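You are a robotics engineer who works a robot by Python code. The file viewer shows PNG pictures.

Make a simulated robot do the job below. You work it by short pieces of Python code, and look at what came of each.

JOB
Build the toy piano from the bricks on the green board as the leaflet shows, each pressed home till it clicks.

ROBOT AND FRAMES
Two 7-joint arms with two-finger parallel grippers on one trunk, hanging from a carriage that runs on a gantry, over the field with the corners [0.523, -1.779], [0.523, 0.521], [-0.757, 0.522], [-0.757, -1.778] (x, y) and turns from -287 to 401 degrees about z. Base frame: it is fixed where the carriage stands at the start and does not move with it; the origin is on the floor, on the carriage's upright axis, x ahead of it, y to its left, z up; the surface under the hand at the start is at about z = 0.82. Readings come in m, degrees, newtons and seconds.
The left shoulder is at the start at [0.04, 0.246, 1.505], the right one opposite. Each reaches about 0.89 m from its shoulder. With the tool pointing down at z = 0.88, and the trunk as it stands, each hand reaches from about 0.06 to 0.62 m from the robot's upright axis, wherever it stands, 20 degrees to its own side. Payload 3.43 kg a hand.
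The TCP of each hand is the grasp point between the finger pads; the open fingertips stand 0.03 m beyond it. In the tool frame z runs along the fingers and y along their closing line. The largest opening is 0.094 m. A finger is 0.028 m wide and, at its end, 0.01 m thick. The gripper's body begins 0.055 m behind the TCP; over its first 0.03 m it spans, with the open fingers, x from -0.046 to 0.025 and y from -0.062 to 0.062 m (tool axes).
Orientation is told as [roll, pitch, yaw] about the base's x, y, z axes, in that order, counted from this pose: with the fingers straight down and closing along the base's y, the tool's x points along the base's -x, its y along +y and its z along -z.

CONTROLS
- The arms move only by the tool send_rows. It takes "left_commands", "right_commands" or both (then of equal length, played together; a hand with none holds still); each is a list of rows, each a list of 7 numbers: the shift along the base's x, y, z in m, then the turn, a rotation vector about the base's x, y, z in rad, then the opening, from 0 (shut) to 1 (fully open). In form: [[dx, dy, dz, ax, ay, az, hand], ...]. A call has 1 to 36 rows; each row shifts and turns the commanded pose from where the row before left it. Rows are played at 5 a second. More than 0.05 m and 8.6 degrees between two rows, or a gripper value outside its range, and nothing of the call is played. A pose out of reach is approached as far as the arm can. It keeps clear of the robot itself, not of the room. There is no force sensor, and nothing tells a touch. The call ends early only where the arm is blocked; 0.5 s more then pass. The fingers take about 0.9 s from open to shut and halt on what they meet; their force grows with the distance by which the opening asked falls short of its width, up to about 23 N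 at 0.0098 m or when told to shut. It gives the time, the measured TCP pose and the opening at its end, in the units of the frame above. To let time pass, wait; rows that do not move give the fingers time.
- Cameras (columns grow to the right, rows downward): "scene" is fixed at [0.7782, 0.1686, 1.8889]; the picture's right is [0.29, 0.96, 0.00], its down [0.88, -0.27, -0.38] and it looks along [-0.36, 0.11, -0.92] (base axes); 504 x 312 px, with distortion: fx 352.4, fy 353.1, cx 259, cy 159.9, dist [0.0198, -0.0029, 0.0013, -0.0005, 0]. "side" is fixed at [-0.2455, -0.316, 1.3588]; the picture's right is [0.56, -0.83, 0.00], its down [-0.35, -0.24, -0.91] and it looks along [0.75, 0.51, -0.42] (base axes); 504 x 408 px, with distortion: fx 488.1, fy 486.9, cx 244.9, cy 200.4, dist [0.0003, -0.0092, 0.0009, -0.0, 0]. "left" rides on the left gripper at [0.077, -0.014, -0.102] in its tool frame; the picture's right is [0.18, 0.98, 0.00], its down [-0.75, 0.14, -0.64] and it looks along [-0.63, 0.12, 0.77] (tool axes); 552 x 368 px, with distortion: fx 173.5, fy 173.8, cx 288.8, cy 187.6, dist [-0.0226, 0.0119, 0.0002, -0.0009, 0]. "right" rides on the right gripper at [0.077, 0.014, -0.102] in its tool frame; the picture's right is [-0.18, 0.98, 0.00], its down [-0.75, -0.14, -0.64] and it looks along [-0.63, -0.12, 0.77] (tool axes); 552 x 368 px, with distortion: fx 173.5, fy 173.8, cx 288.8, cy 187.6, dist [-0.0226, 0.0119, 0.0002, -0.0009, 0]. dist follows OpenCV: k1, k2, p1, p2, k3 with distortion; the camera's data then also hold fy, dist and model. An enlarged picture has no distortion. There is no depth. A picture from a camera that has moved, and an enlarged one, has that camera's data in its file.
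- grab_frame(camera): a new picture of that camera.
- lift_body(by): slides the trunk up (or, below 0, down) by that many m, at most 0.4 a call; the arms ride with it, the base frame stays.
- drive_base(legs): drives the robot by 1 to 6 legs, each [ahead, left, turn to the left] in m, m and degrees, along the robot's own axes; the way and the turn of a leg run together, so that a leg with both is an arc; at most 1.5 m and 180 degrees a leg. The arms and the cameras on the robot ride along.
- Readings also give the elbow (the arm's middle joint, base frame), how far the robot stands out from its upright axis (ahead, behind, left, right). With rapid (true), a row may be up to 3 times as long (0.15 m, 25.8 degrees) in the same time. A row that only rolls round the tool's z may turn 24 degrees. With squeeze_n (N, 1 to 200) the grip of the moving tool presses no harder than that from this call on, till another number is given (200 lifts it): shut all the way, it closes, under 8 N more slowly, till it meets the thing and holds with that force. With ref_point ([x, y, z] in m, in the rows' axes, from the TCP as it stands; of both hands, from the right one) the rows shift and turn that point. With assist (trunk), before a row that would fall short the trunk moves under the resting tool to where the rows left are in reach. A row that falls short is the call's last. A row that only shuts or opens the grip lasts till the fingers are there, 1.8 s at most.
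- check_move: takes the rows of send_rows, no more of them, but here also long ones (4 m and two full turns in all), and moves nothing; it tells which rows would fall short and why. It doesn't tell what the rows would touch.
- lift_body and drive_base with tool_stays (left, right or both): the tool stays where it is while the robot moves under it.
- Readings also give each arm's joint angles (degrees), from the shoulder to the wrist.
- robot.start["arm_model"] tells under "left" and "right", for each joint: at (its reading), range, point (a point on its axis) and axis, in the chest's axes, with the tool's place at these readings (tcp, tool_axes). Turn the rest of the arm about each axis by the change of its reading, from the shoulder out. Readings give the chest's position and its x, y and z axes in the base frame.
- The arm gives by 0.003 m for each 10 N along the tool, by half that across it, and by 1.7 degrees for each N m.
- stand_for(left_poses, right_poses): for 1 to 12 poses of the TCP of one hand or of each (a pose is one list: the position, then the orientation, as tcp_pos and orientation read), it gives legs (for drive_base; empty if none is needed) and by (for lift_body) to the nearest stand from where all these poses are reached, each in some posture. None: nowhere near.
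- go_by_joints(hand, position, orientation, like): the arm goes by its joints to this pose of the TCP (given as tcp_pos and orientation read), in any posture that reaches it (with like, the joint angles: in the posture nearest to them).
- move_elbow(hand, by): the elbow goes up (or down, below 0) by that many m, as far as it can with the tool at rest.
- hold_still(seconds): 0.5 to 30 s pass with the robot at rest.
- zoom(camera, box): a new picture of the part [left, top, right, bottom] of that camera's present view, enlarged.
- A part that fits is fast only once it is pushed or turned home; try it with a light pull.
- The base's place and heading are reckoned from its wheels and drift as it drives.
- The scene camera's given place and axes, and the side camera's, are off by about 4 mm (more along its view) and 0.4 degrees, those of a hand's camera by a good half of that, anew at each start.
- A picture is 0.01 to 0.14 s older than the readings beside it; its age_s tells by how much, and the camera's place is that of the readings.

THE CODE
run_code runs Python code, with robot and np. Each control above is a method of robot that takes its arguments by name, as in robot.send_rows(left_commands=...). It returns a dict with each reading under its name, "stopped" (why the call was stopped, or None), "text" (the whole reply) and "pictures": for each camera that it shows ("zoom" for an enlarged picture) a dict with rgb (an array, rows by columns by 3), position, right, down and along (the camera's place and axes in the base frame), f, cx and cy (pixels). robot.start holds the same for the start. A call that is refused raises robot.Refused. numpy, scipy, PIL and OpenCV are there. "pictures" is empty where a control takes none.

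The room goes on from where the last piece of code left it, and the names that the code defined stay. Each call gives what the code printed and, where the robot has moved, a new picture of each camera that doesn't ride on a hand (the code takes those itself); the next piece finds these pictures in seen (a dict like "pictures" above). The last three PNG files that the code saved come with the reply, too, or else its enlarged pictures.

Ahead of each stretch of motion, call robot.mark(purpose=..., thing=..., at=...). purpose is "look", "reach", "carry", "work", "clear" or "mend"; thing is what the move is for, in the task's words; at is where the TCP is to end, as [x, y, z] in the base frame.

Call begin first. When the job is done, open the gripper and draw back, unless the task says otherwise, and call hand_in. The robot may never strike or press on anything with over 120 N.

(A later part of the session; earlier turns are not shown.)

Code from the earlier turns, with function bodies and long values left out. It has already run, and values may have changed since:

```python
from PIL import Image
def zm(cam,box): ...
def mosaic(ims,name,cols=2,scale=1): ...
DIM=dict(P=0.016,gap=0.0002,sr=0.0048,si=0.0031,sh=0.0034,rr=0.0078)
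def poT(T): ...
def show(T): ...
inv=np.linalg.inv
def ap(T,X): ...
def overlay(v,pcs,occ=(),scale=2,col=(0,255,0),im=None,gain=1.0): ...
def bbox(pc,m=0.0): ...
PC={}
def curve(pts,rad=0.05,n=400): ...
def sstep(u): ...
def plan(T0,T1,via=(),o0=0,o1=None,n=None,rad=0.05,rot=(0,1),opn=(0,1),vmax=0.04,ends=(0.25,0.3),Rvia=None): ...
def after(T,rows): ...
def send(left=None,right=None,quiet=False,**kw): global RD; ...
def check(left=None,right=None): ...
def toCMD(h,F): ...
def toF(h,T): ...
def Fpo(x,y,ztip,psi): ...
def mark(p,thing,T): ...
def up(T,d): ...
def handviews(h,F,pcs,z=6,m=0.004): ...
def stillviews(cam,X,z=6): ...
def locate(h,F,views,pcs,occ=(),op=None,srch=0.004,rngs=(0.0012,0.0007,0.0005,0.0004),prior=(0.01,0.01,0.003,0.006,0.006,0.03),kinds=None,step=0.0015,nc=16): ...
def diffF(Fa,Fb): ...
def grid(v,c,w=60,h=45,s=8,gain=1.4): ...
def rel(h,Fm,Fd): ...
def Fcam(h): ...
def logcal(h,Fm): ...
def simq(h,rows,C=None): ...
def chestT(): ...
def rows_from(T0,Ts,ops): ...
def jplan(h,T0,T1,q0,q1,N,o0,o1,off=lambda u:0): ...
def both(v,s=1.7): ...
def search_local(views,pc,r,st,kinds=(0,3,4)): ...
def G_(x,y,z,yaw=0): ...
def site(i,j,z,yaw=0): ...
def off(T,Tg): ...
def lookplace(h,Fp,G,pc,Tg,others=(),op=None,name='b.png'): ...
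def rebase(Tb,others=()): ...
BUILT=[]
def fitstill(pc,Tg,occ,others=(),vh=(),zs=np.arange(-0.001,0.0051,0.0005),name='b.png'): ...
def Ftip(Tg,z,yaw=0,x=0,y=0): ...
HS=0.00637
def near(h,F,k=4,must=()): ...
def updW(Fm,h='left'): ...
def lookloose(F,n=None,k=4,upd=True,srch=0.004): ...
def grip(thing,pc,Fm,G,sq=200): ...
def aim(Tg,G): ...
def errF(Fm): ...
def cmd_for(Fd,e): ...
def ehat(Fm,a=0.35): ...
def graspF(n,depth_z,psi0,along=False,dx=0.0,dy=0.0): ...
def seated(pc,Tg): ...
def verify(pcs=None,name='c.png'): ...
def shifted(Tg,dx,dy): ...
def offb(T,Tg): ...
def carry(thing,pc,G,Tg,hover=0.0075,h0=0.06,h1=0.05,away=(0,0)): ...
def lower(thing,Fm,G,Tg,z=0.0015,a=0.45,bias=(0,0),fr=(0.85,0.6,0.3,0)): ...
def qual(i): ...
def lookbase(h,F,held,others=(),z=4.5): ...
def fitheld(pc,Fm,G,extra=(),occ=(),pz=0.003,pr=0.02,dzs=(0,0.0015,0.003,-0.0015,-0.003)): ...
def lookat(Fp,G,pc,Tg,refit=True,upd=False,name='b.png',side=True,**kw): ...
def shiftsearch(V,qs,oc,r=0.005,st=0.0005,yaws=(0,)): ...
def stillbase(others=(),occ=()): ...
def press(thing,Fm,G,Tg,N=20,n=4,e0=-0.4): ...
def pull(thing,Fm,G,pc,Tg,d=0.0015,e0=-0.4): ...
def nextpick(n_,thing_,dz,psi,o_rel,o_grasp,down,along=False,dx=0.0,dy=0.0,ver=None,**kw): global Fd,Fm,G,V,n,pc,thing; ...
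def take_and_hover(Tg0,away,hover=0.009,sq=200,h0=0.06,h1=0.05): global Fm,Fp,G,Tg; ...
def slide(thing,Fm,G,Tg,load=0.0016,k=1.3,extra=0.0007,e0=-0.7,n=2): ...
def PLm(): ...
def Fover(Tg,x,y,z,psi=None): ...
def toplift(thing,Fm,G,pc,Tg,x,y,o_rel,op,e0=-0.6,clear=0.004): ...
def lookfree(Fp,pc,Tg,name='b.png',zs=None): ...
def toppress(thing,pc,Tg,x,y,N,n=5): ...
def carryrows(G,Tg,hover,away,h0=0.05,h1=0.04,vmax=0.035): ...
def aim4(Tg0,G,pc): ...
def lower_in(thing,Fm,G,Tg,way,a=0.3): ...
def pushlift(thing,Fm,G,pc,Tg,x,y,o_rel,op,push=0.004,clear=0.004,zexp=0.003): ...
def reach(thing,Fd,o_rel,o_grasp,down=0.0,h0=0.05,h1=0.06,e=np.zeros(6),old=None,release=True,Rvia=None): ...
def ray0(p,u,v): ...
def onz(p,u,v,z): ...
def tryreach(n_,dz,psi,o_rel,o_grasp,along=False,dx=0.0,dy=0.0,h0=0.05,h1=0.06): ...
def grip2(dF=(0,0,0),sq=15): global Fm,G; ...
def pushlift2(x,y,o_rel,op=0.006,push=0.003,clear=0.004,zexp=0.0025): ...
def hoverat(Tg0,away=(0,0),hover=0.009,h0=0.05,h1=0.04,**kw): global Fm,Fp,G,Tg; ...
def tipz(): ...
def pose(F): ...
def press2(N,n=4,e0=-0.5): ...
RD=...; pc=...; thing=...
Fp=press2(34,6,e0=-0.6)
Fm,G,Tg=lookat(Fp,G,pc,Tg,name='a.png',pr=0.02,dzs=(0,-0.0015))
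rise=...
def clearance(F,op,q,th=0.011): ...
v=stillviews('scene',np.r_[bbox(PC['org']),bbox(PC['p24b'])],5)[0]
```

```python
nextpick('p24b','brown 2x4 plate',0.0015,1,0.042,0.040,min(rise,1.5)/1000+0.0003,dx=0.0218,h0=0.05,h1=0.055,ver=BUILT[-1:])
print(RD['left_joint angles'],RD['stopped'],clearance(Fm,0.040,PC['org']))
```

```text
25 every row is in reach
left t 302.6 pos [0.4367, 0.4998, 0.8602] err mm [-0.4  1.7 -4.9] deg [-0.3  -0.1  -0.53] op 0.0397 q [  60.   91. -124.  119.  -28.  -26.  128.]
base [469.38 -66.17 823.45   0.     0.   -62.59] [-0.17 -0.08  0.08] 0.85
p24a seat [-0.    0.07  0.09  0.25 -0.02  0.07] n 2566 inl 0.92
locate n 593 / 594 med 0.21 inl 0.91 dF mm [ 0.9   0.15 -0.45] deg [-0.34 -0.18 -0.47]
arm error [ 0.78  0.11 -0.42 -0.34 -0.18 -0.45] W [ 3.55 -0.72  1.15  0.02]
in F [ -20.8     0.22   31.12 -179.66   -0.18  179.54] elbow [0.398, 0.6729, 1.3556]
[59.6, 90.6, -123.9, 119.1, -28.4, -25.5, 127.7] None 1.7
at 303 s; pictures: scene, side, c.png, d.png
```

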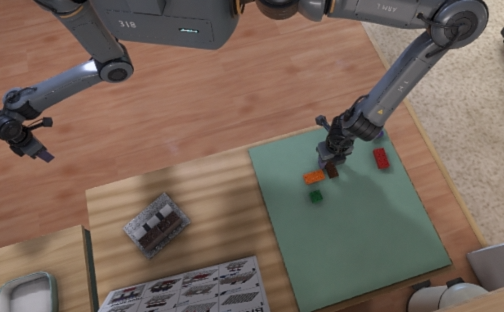

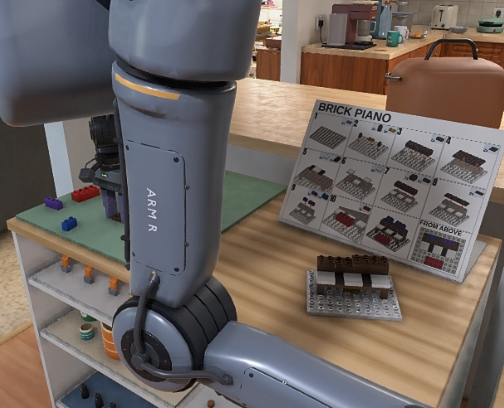

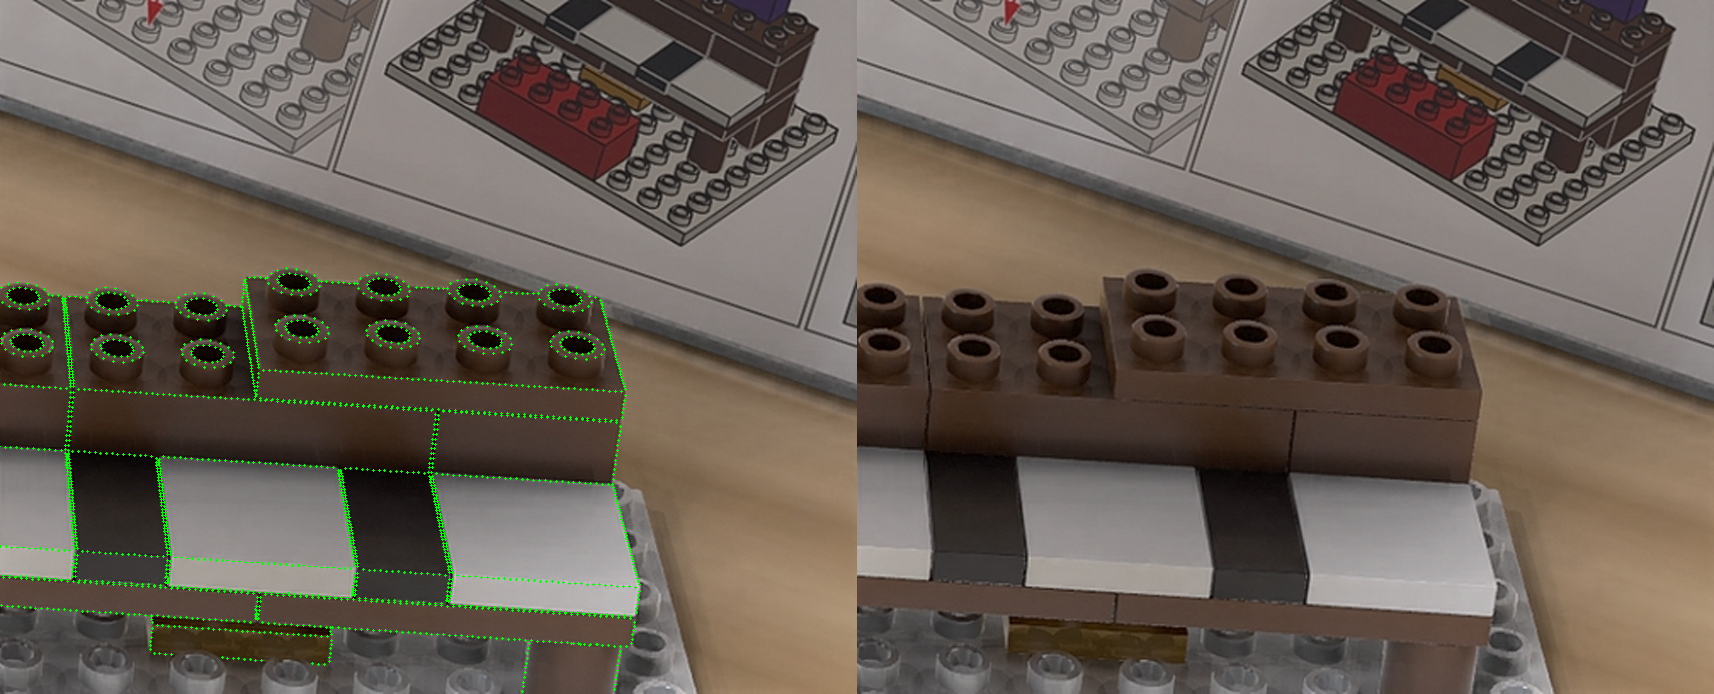

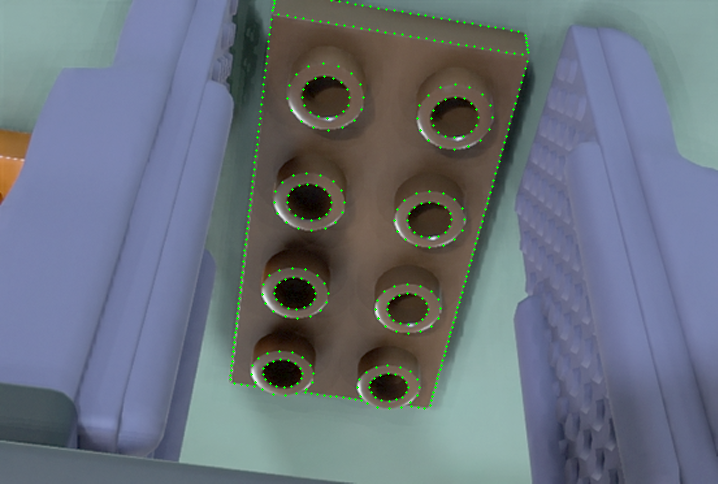

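```python
grip2((0,0,0),15)
G0=G.copy()
if 0.029<RD['left_opening']<0.033 and 0.0295<G[2,3]<0.0328:
    o=hoverat(site(2.5,1.5,8*HS),away=(-0.0025,0),hover=0.0105,h0=0.05,h1=0.04,pr=0.03,dzs=(0,0.002))
```

```text
left t 303.6 pos [0.4366, 0.4999, 0.8601] err mm [-0.5  1.8 -5. ] deg [-0.3  -0.1  -0.53] op 0.0313 q [  60.   91. -124.  119.  -28.  -26.  128.]
held [ -21.07    0.06   31.09 -179.67   -0.1   179.66] n 714 inl 0.87 q [0.71] sd [0.07 0.02 0.07 0.1  0.08 0.03]
opening 0.0313 width 0.0324
24 every row is in reach
left t 308.7 pos [0.4739, -0.004, 0.9136] err mm [-0.2 -0.5 -3.9] deg [-0.24  0.   -0.52] op 0.0312 q [  76.    8. -110.   87.  -68.  -13.  131.]
base moved (side) [ 0.02  0.05 -0.01] inl 0.82
hand: inl 0.89 n 1479 tries 1 dF [ 0.22 -1.36  0.75 -0.11 -0.17 -0.16]
held [-20.97  -0.03  31.11 179.98  -0.19 179.72] n 996 inl 0.84 q [0.65, 0.65] sd [0.03 0.02 0.03 0.09 0.06 0.03]
OFF (base axes) [-1.21 -0.58 11.29 -0.24 -0.08 -0.2 ] e [ 2.06 -0.52  0.4  -0.41 -0.06 -0.49]
arm error [ 1.91 -0.48  0.37 -0.41 -0.06 -0.49] W [ 3.4  -0.63  1.13  0.01]
at 309 s; pictures: scene, side, d.png, a.png
```

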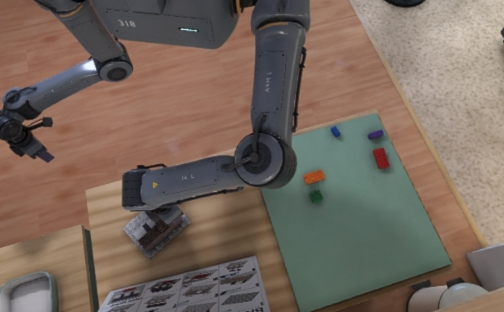

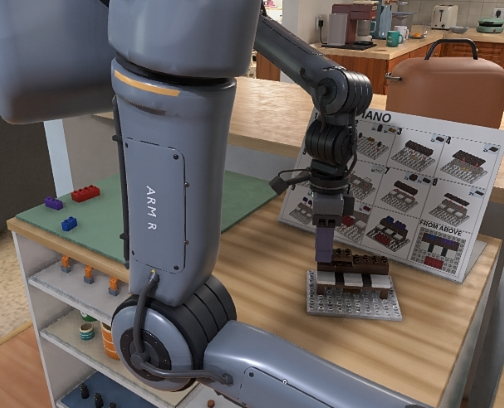

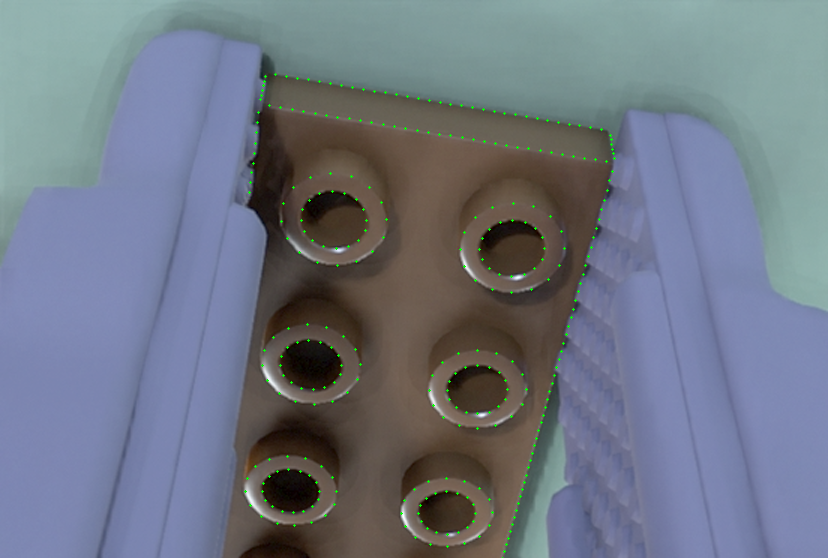

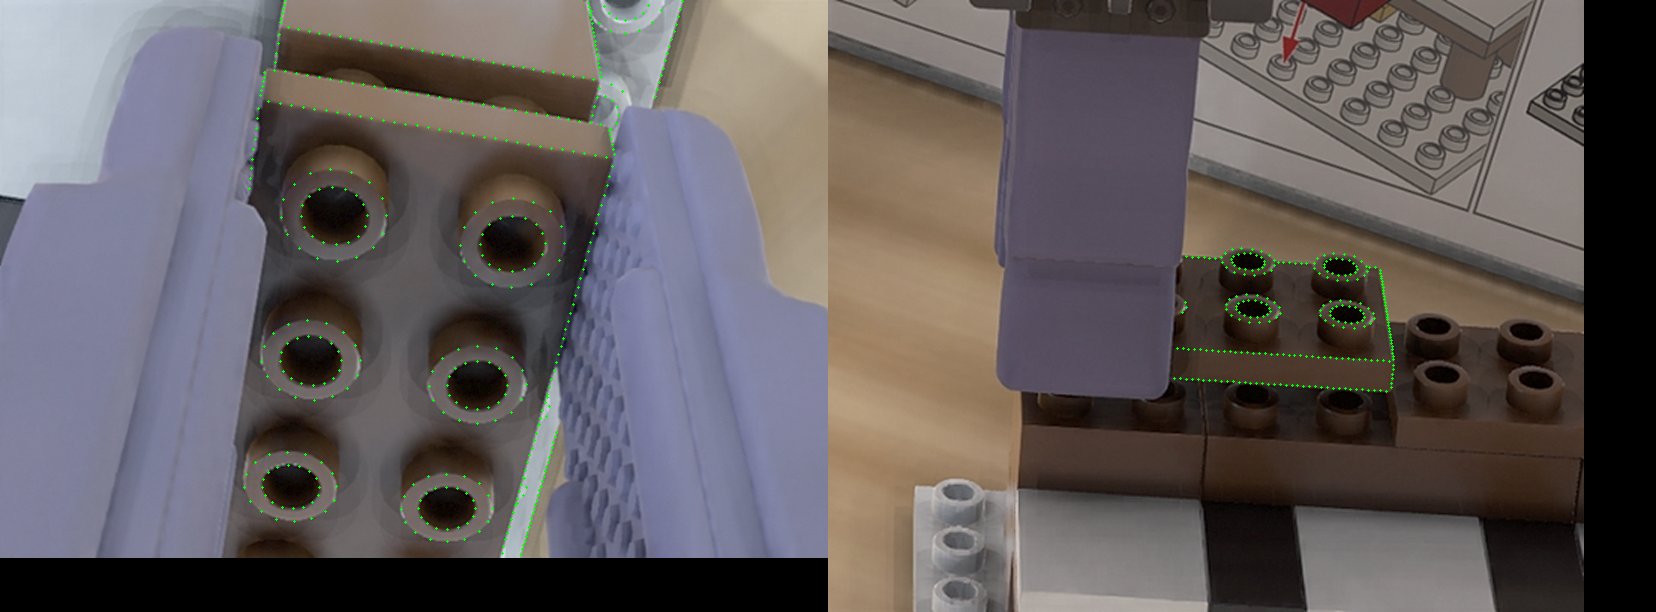

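```python
Fp=lower_in(thing,Fm,G,Tg,[(-1.4,0,9.0),(-1.4,0,6.6),(-1.1,0,5.3),(-0.3,0,4.6),(0.3,0,3.8),(0.3,0,2.3)],a=0.35)
Fm,G,Tg=lookat(Fp,G,pc,Tg,name='a.png',pr=0.02,dzs=(0,))
```

```text
ehat [ 1.79  0.27 -0.04 -0.38 -0.02 -0.45]
left t 310.0 pos [0.4745, -0.0051, 0.9062] err mm [-0.7  0.3 -2.7] deg [-0.4  -0.   -0.58] op 0.0312 q [  75.    7. -110.   86.  -67.  -14.  130.]
base moved (side) [ 0.   -0.29  0.03] inl 0.82
hand: inl 0.87 n 1308 tries 1 dF [-0.37  0.11  0.84 -0.22  0.02 -0.11]
held [-20.92  -0.04  30.97 179.92  -0.13 179.73] n 995 inl 0.86 q [0.67] sd [0.03 0.02 0.03 0.08 0.06 0.03]
OFF (base axes) [ 0.09 -0.09  3.34 -0.18 -0.25 -0.15] e [ 1.43  0.38  0.8  -0.61  0.01 -0.56]
at 310 s; pictures: scene, side, a.png
```

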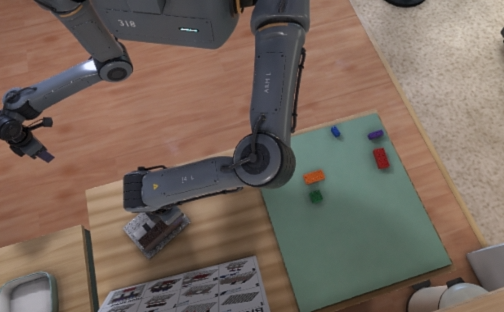

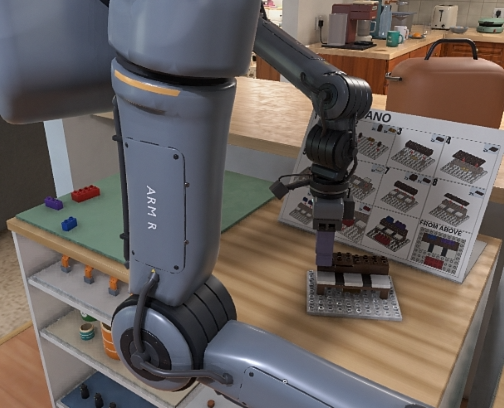

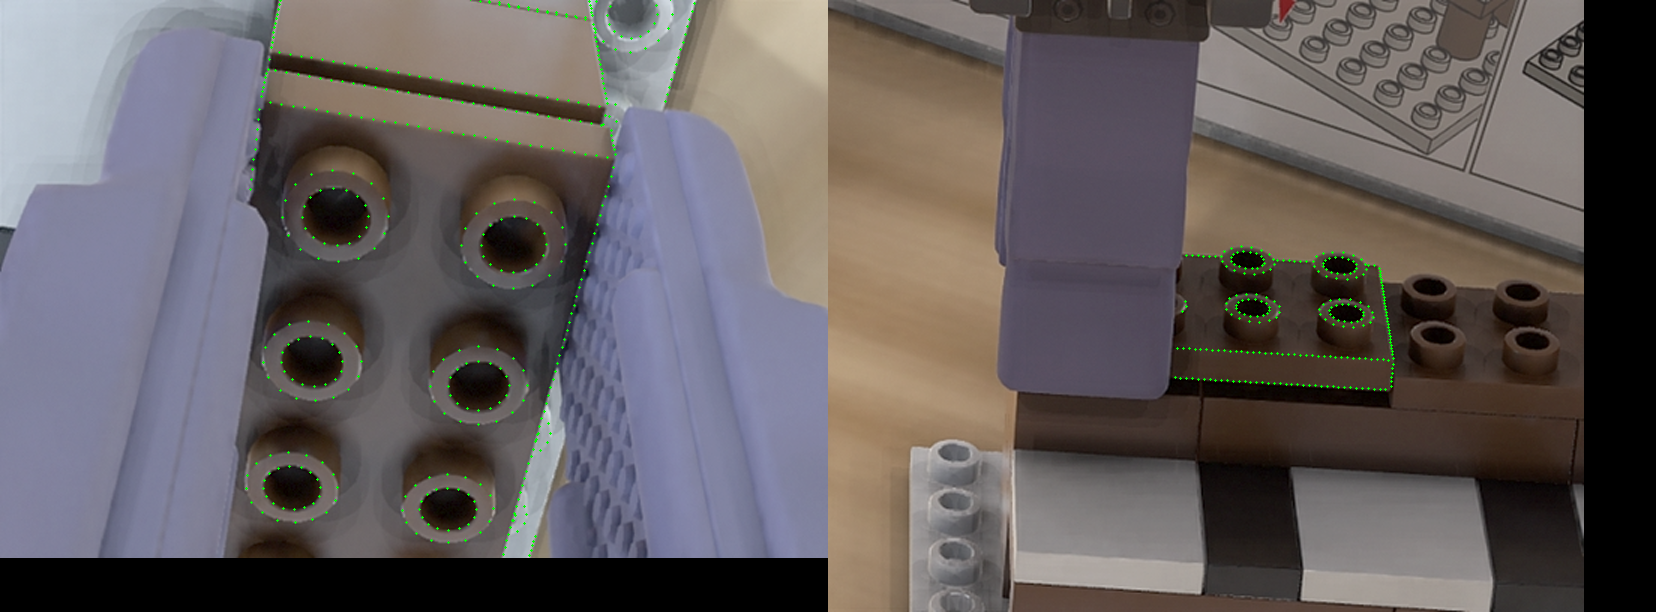

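```python
Fp=toplift(thing,Fm,G,pc,Tg,0.0,0.0,0.038,0.006,clear=0.004,e0=-0.2)
Fm,Tg=lookfree(Fp,pc,Tg,name='a.png')
o=offb(pc['T'],Tg)
if np.abs(o[:2]).max()<0.5 and o[2]<3.8:
    Fp=toppress(thing,pc,Tg,0.0,0.0,36,n=6)
    Fm,Tg=lookfree(Fp,pc,Tg,name='b.png'); print(tipz())
```

```text
left t 312.2 pos [0.4842, -0.0247, 0.9188] err mm [-0.3 -0.2 -4.5] deg [-0.5   0.44 -0.29] op 0.0064 q [  76.    5. -108.   82.  -68.  -11.  129.]
base moved (side) [-0.  0. -0.] inl 0.83
hand: inl 0.85 n 2162 tries 1 dF [-0.36 -0.38  0.52 -0.19  0.42  0.08]
SEAT [ 0.05 -0.11  3.41 -0.29 -0.18 -0.12] q [0.67, 0.28, 0.48, 0.67, 0.67] n 601 tips [ 0.16 -0.74 18.05] e [ 1.37  0.29  0.25 -0.51  0.51 -0.28]
left t 313.7 pos [0.4838, -0.0244, 0.9116] err mm [-0.7  0.1  6.2] deg [-0.23  0.36 -0.39] op 0.0064 q [  75.    4. -109.   81.  -68.  -12.  129.]
base moved (side) [ 0.26  0.08 -0.02] inl 0.82
hand: inl 0.83 n 3241 tries 1 dF [-0.19 -0.94 -0.11 -0.02  0.13  0.1 ]
SEAT [ 0.05 -0.16  0.05 -0.54 -0.09 -0.16] q [0.72, 0.72, 0.7, 0.34, 0.17] n 574 tips [ 0.45 -0.75 10.28] e [ 1.54 -0.26 10.43 -0.34  0.21 -0.25]
10.282858230518583
at 314 s; pictures: scene, side, a.png, b.png
```

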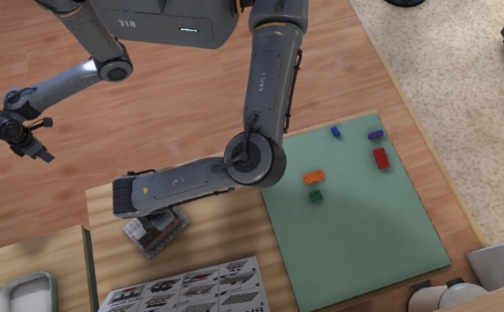

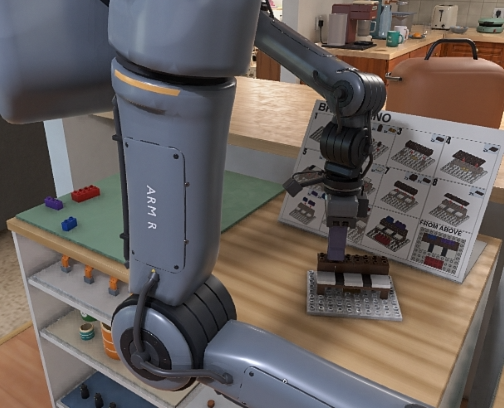

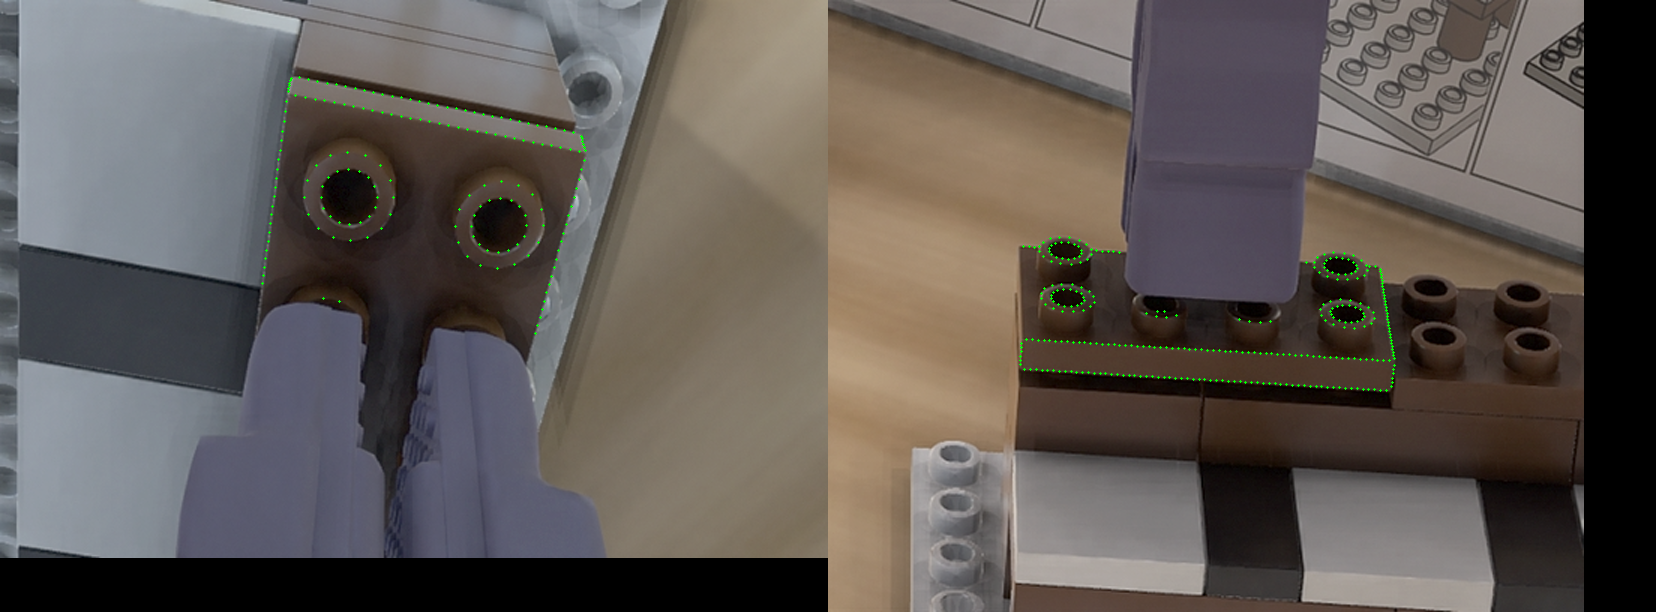

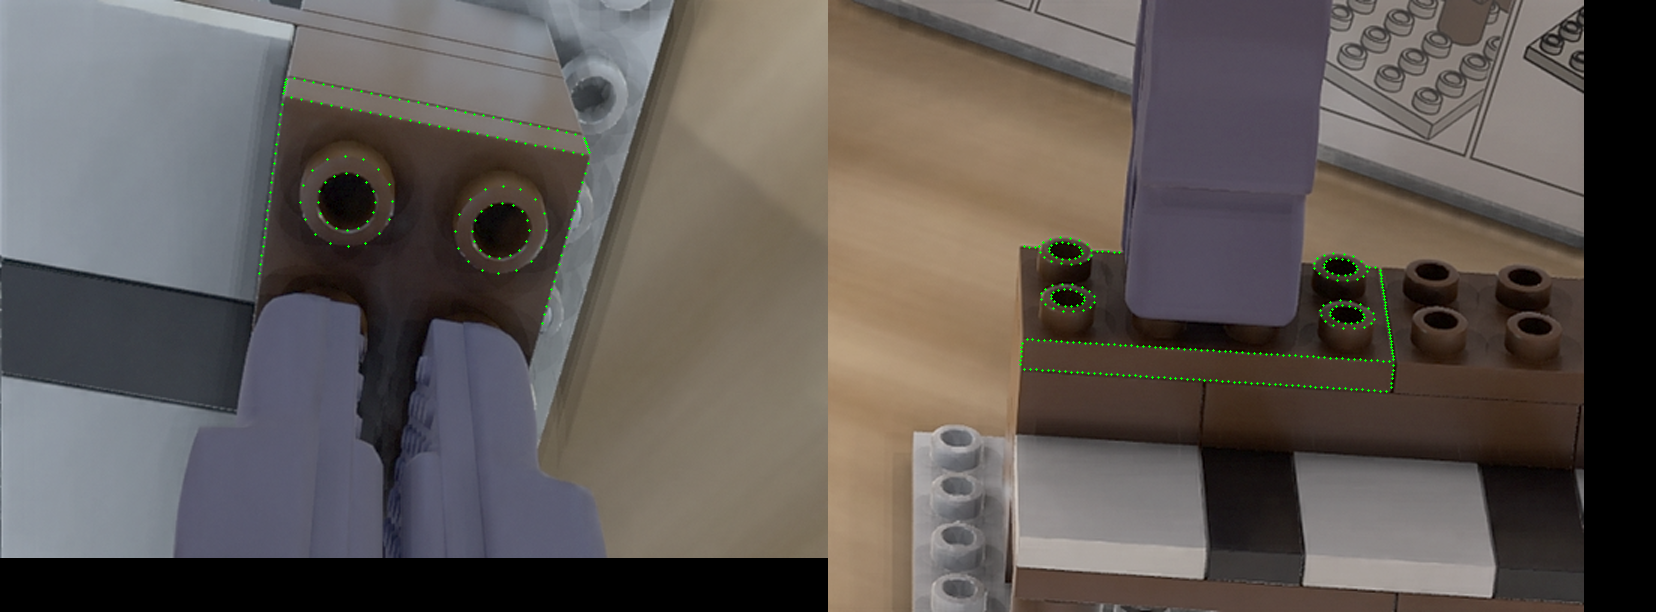

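```python
seated(pc,Tg)
ok=nextpick('blue','blue 1x2 brick',0.0078,11,0.006,0.03,0,h0=0.055,h1=0.055,release=False,ver=BUILT[-2:])
print(RD['left_joint angles'],RD['stopped'])
if ok:
    z1=zm('side',[275,170,345,227])['rgb']; z2=zm('side',[400,215,470,272])['rgb']; z3=zm('side',[355,205,425,262])['rgb']; z4=zm('side',[315,195,385,252])['rgb']
    mosaic([(255*(z/255.)**(1/1.3)).astype(np.uint8) for z in (z1,z4,z3,z2)],'a.png',2,1.7)
```

```text
25 every row is in reach
left t 319.1 pos [0.346, 0.5598, 0.8691] err mm [ 1.2  0.6 -2.3] deg [-0.29 -0.06 -0.4 ] op 0.0303 q [  45.   99. -128.  122.   -8.  -25.  123.]
base [469.47 -66.49 823.45   0.     0.   -62.62] [ 0.04  0.09 -0.03] 0.84
p24a seat [-0.02  0.07  0.08  0.25 -0.06  0.12] n 2437 inl 0.92
p24b seat [ 0.05 -0.15  0.11 -0.3   0.06  0.04] n 2272 inl 0.94
locate n 176 / 176 med 0.21 inl 0.91 dF mm [ 1.35 -1.4   1.39] deg [-0.22 -0.1  -0.44]
arm error [ 1.21 -1.35  1.31 -0.22 -0.1  -0.43] W [ 3.36 -0.64  1.05  0.02]
in F [   1.1     1.78   39.18 -179.77   -0.05  179.56] elbow [0.3559, 0.6907, 1.3931]
[45.2, 99.4, -128.1, 122.3, -8.1, -25.3, 122.6] None
at 319 s; pictures: scene, side, c.png, d.png, a.png
```

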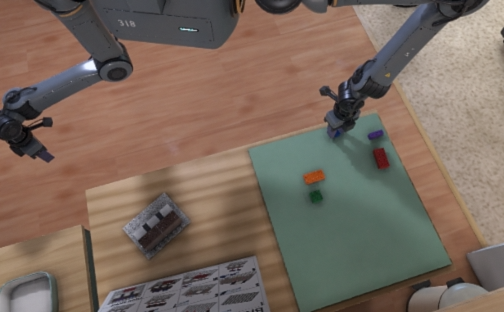

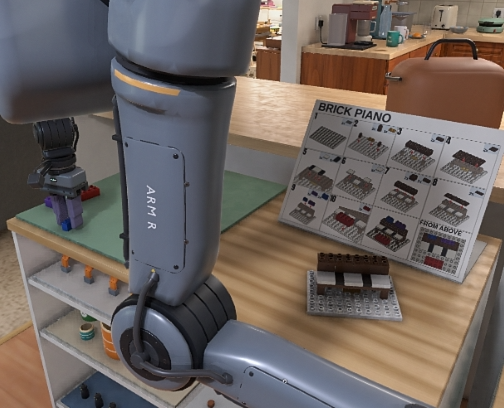

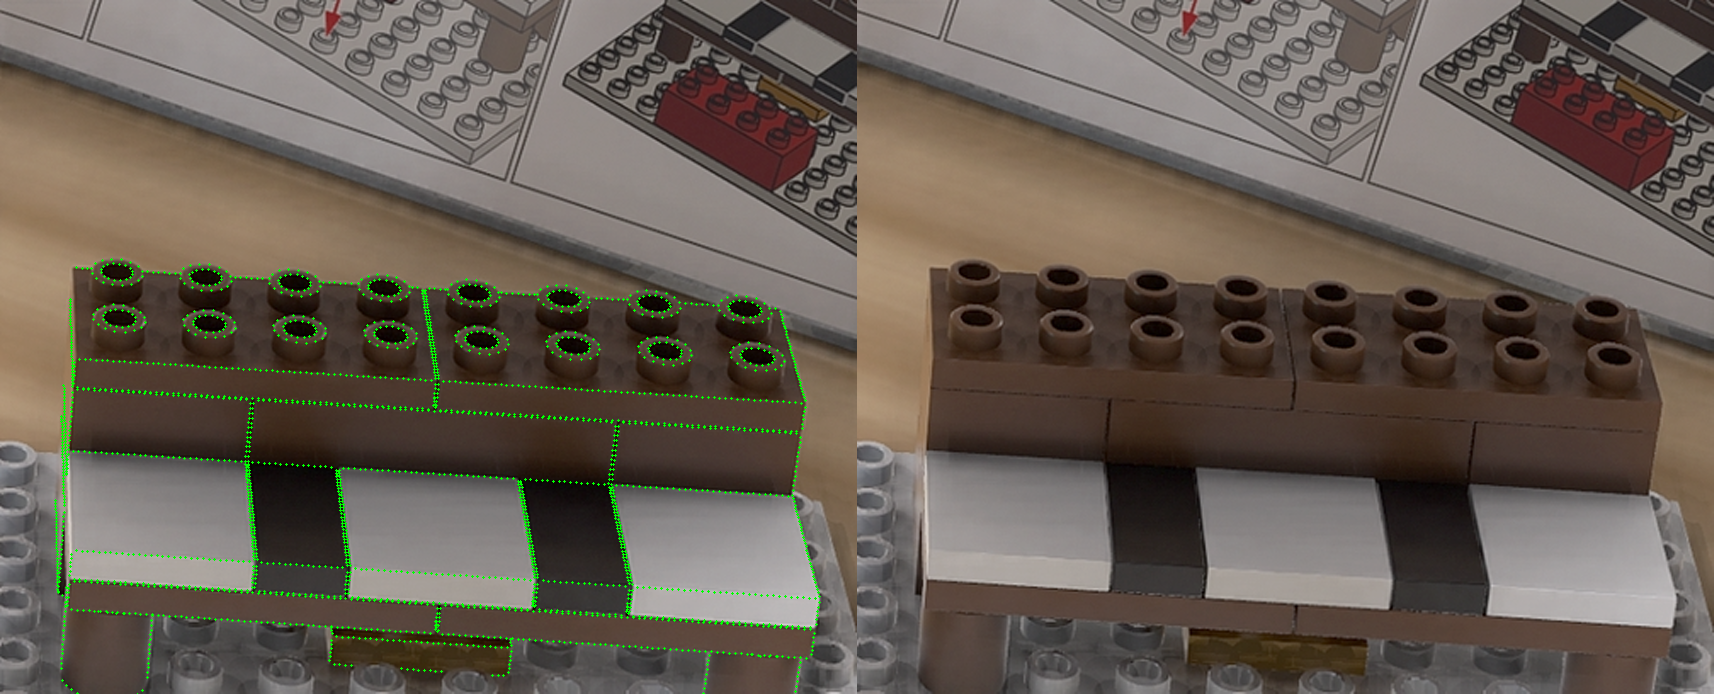

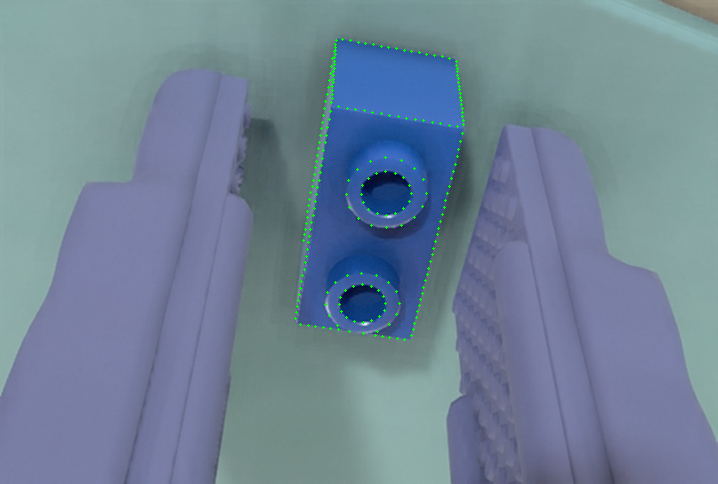

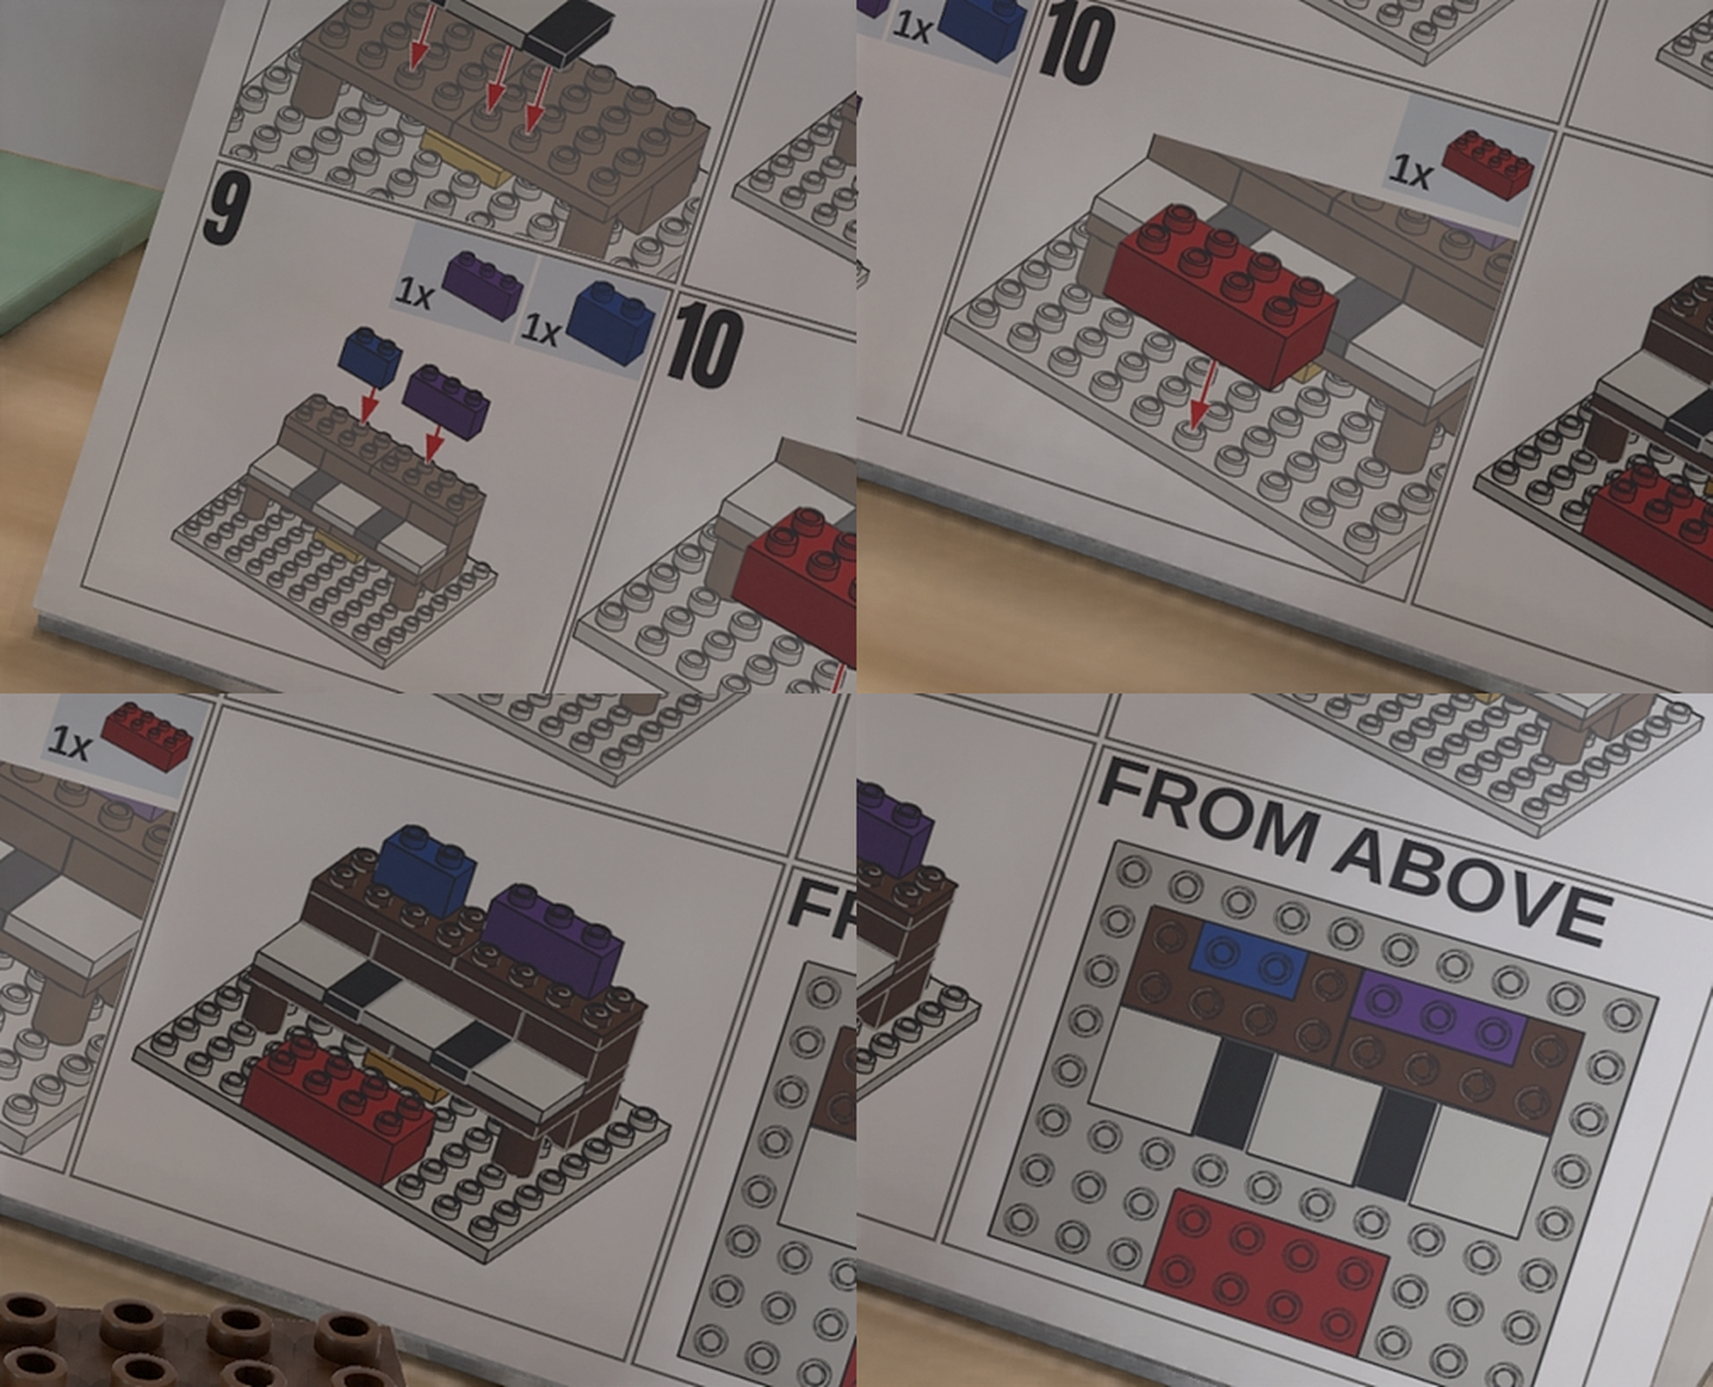

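```python
grip2((0,0.001,0.001),15)
G0=G.copy()
if 0.013<RD['left_opening']<0.017 and 0.0355<G[2,3]<0.0405:
    o=hoverat(site(2.5,1,9*HS),away=(0,0),hover=0.0105,h0=0.055,h1=0.04,pr=0.02,dzs=(0,0.002,0.004))
```

```text
left t 321.2 pos [0.3456, 0.5602, 0.8677] err mm [ 1.   0.  -2.7] deg [-0.29 -0.06 -0.4 ] op 0.0149 q [  45.   99. -128.  122.   -8.  -25.  123.]
held [   0.47    0.     37.7  -179.84   -0.38  179.82] n 297 inl 0.8 q [0.64, 0.29, 0.64] sd [0.07 0.05 0.12 0.12 0.1  0.12]
opening 0.0149 width 0.0162
28 every row is in reach
left t 327.2 pos [0.4916, -0.0197, 0.9262] err mm [-0.5  1.4 -4.2] deg [-0.31  0.25 -0.37] op 0.0149 q [  78.    6. -110.   84.  -67.   -9.  130.]
base moved (side) [ 0.03  0.05 -0.02] inl 0.82
hand: inl 0.85 n 2260 tries 1 dF [-0.57  0.43 -0.46 -0.12  0.13  0.04]
held [   0.77   -0.2    37.5   179.72   -0.61 -179.99] n 365 inl 0.73 q [0.55, 0.56, 0.25] sd [0.04 0.05 0.08 0.13 0.09 0.12]
OFF (base axes) [-0.95 -0.68 10.24 -0.61  0.18 -0.13] e [ 1.14  1.17 -0.79 -0.44  0.21 -0.31]
arm error [ 1.07  1.11 -0.75 -0.44  0.21 -0.31] W [ 3.29 -0.69  1.09  0.02]
at 327 s; pictures: scene, side, d.png, a.png
```

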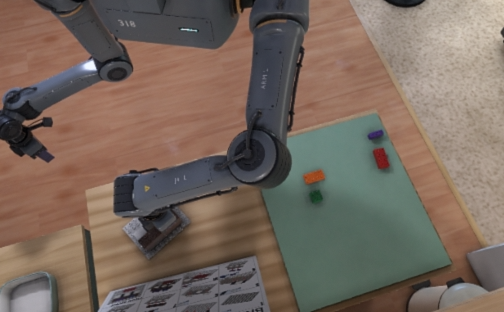

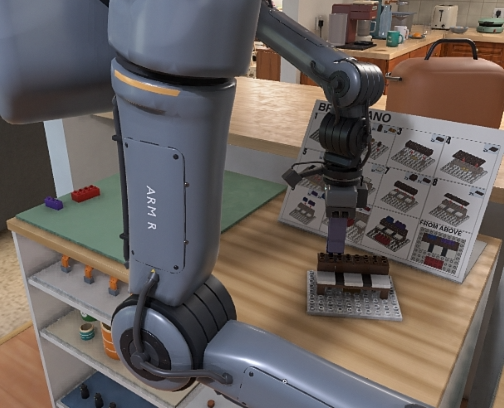

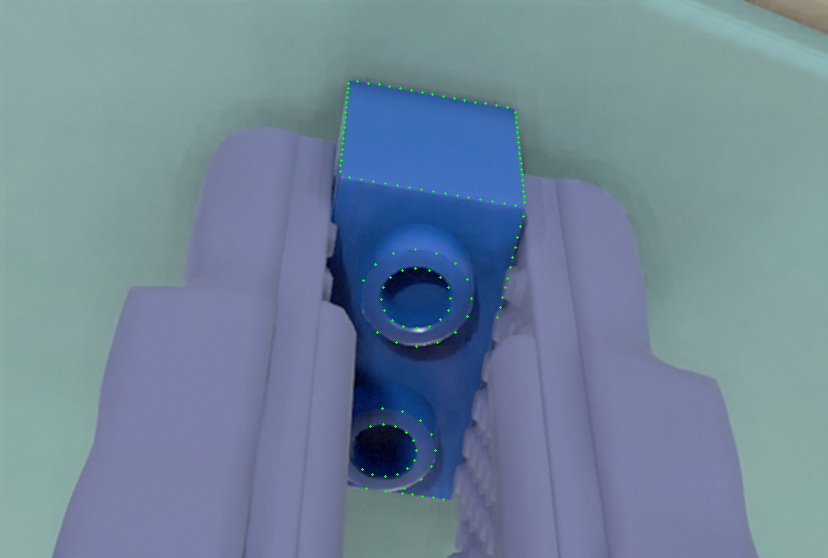

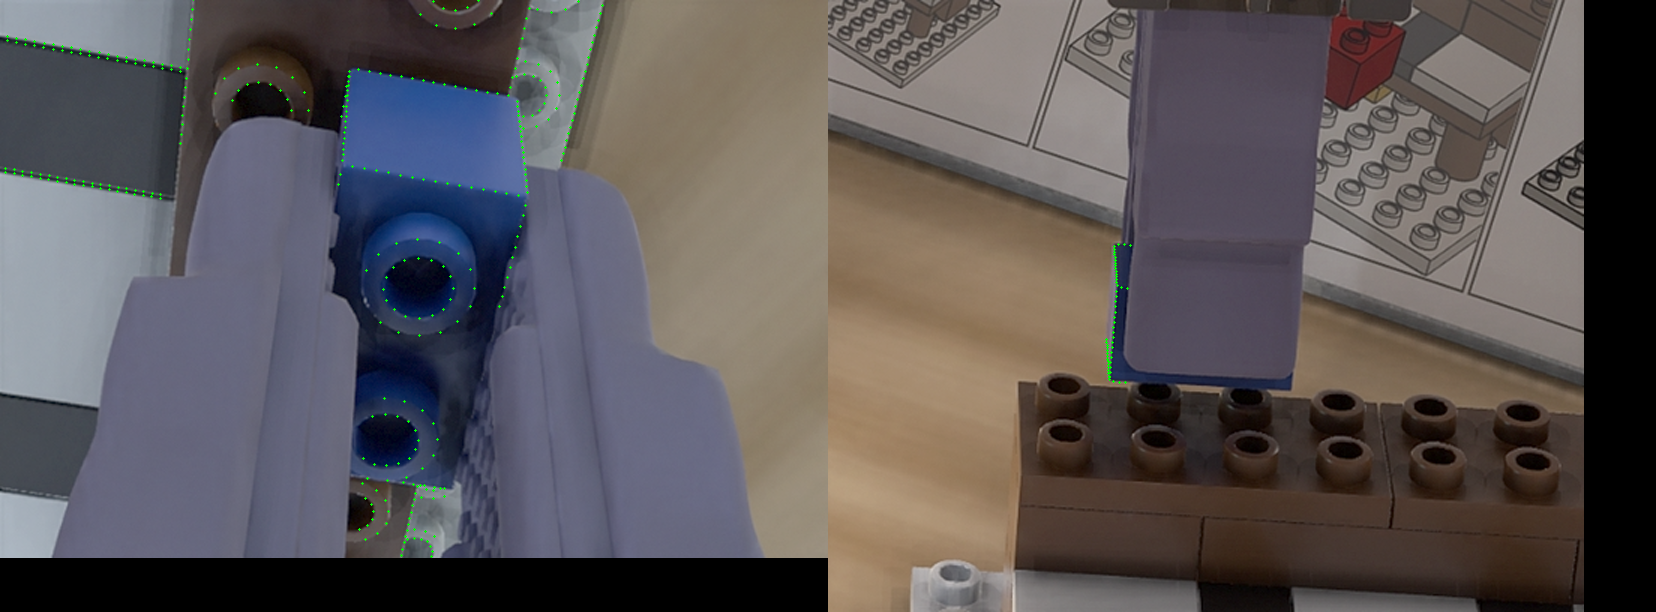

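```python
Fp=lower(thing,Fm,G,Tg,z=0.0022,a=0.4)
Fm,G,Tg=lookat(Fp,G,pc,Tg,name='a.png',pr=0.02,dzs=(0,))
```

```text
e [ 1.07  1.11 -0.75 -0.44  0.21 -0.31] ehat [ 1.37  0.89 -0.51 -0.41  0.18 -0.32]
left t 328.3 pos [0.4922, -0.0196, 0.9182] err mm [-0.2  1.9 -3.9] deg [ 0.1   0.31 -0.7 ] op 0.0149 q [  77.    5. -111.   82.  -67.  -10.  130.]
base moved (side) [ 0.28  0.02 -0.08] inl 0.82
hand: inl 0.82 n 3313 tries 1 dF [ 0.15 -0.51  0.43  0.25  0.05 -0.15]
held [   0.7    -0.15   37.67  179.8    -0.63 -179.96] n 368 inl 0.68 q [0.54] sd [0.04 0.05 0.08 0.13 0.09 0.13]
OFF (base axes) [ 0.1  -0.06  2.47  0.16  0.27 -0.1 ] e [ 1.52  0.38 -0.08 -0.16  0.23 -0.47]
at 328 s; pictures: scene, side, a.png
```

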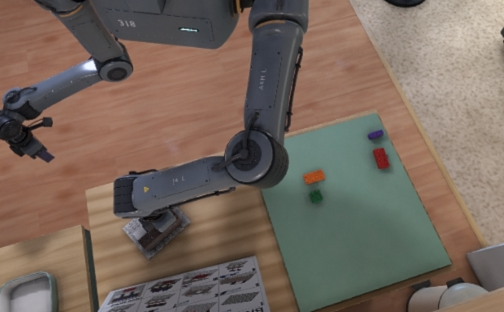

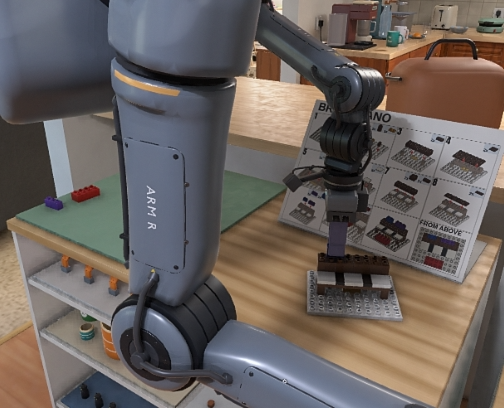

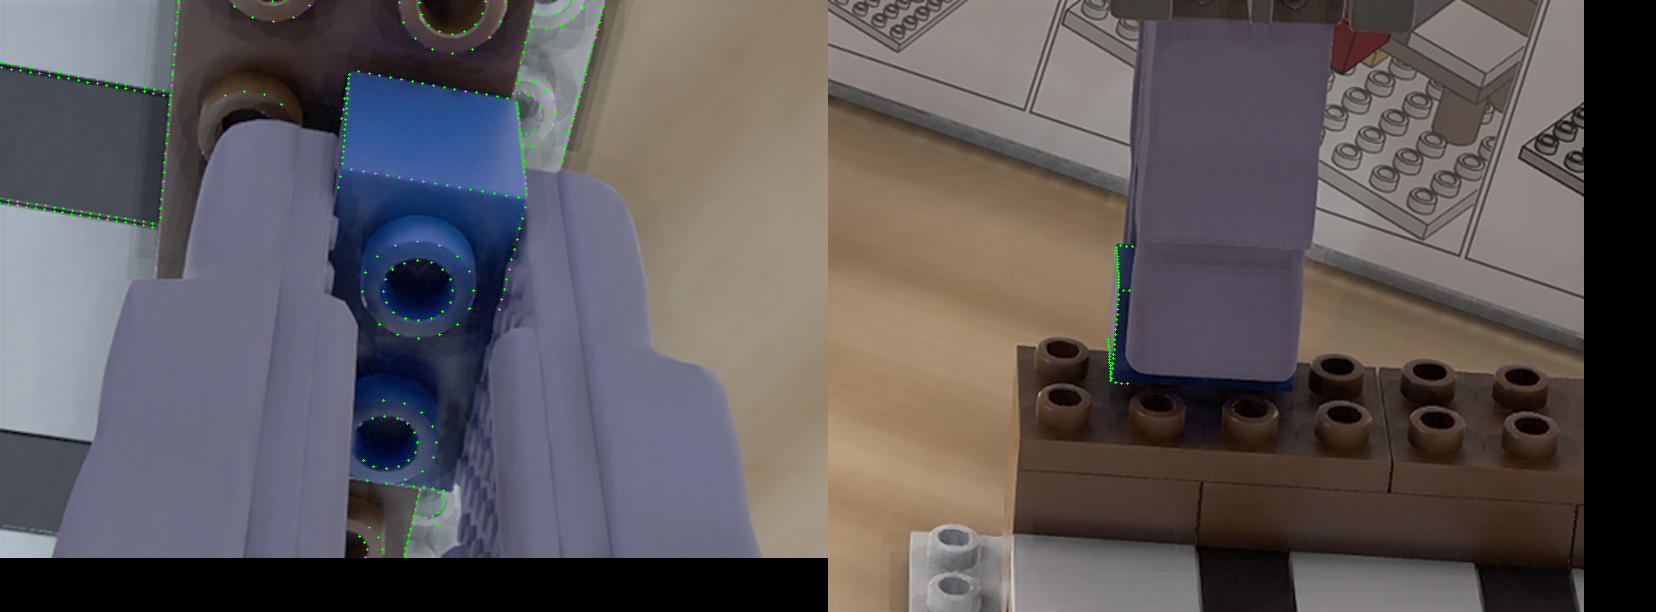

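```python
Fp=press2(19,4,e0=-0.5)
Fm,G,Tg=lookat(Fp,G,pc,Tg,name='a.png',pr=0.02,dzs=(0,-0.0015))
if abs(offb(Fm@G,Tg)[2])<0.4:
    o,rise=pull(thing,Fm,G,pc,Tg,d=0.0014,e0=-0.5)
```

```text
left t 329.1 pos [0.4918, -0.0217, 0.9148] err mm [-0.6 -0.2  0.5] deg [-0.04  0.35 -0.6 ] op 0.0149 q [  77.    5. -111.   82.  -66.  -10.  129.]
base moved (side) [ 0.  0. -0.] inl 0.81
hand: inl 0.81 n 3223 tries 1 dF [ 0.21  0.02 -0.52 -0.04  0.14 -0.  ]
held [   0.74   -0.21   37.47  179.45   -0.58 -179.95] n 368 inl 0.69 q [0.56, 0.56] sd [0.04 0.05 0.08 0.12 0.1  0.12]
OFF (base axes) [ 0.11 -0.04 -0.33 -0.34  0.24 -0.12] e [ 1.73  0.4   4.68 -0.2   0.37 -0.47]
left t 330.1 pos [0.4914, -0.0215, 0.9152] err mm [-1.   0.  -5.7] deg [ 0.01  0.26 -0.5 ] op 0.0149 q [  77.    5. -111.   82.  -66.  -10.  129.]
hand: inl 0.8 n 3202 tries 1 dF [-0.02  0.03  0.01 -0.05 -0.02  0.01]
held [  0.7   -0.19  37.56 179.51  -0.58 179.97] n 312 inl 0.66 q [0.52, 0.52] sd [0.07 0.05 0.13 0.13 0.1  0.13]
PULL: part on base [ 0.16 -0.02 -0.41 -0.3   0.19 -0.02] base rose 0.68 inl 0.82
at 330 s; pictures: scene, side, a.png
```

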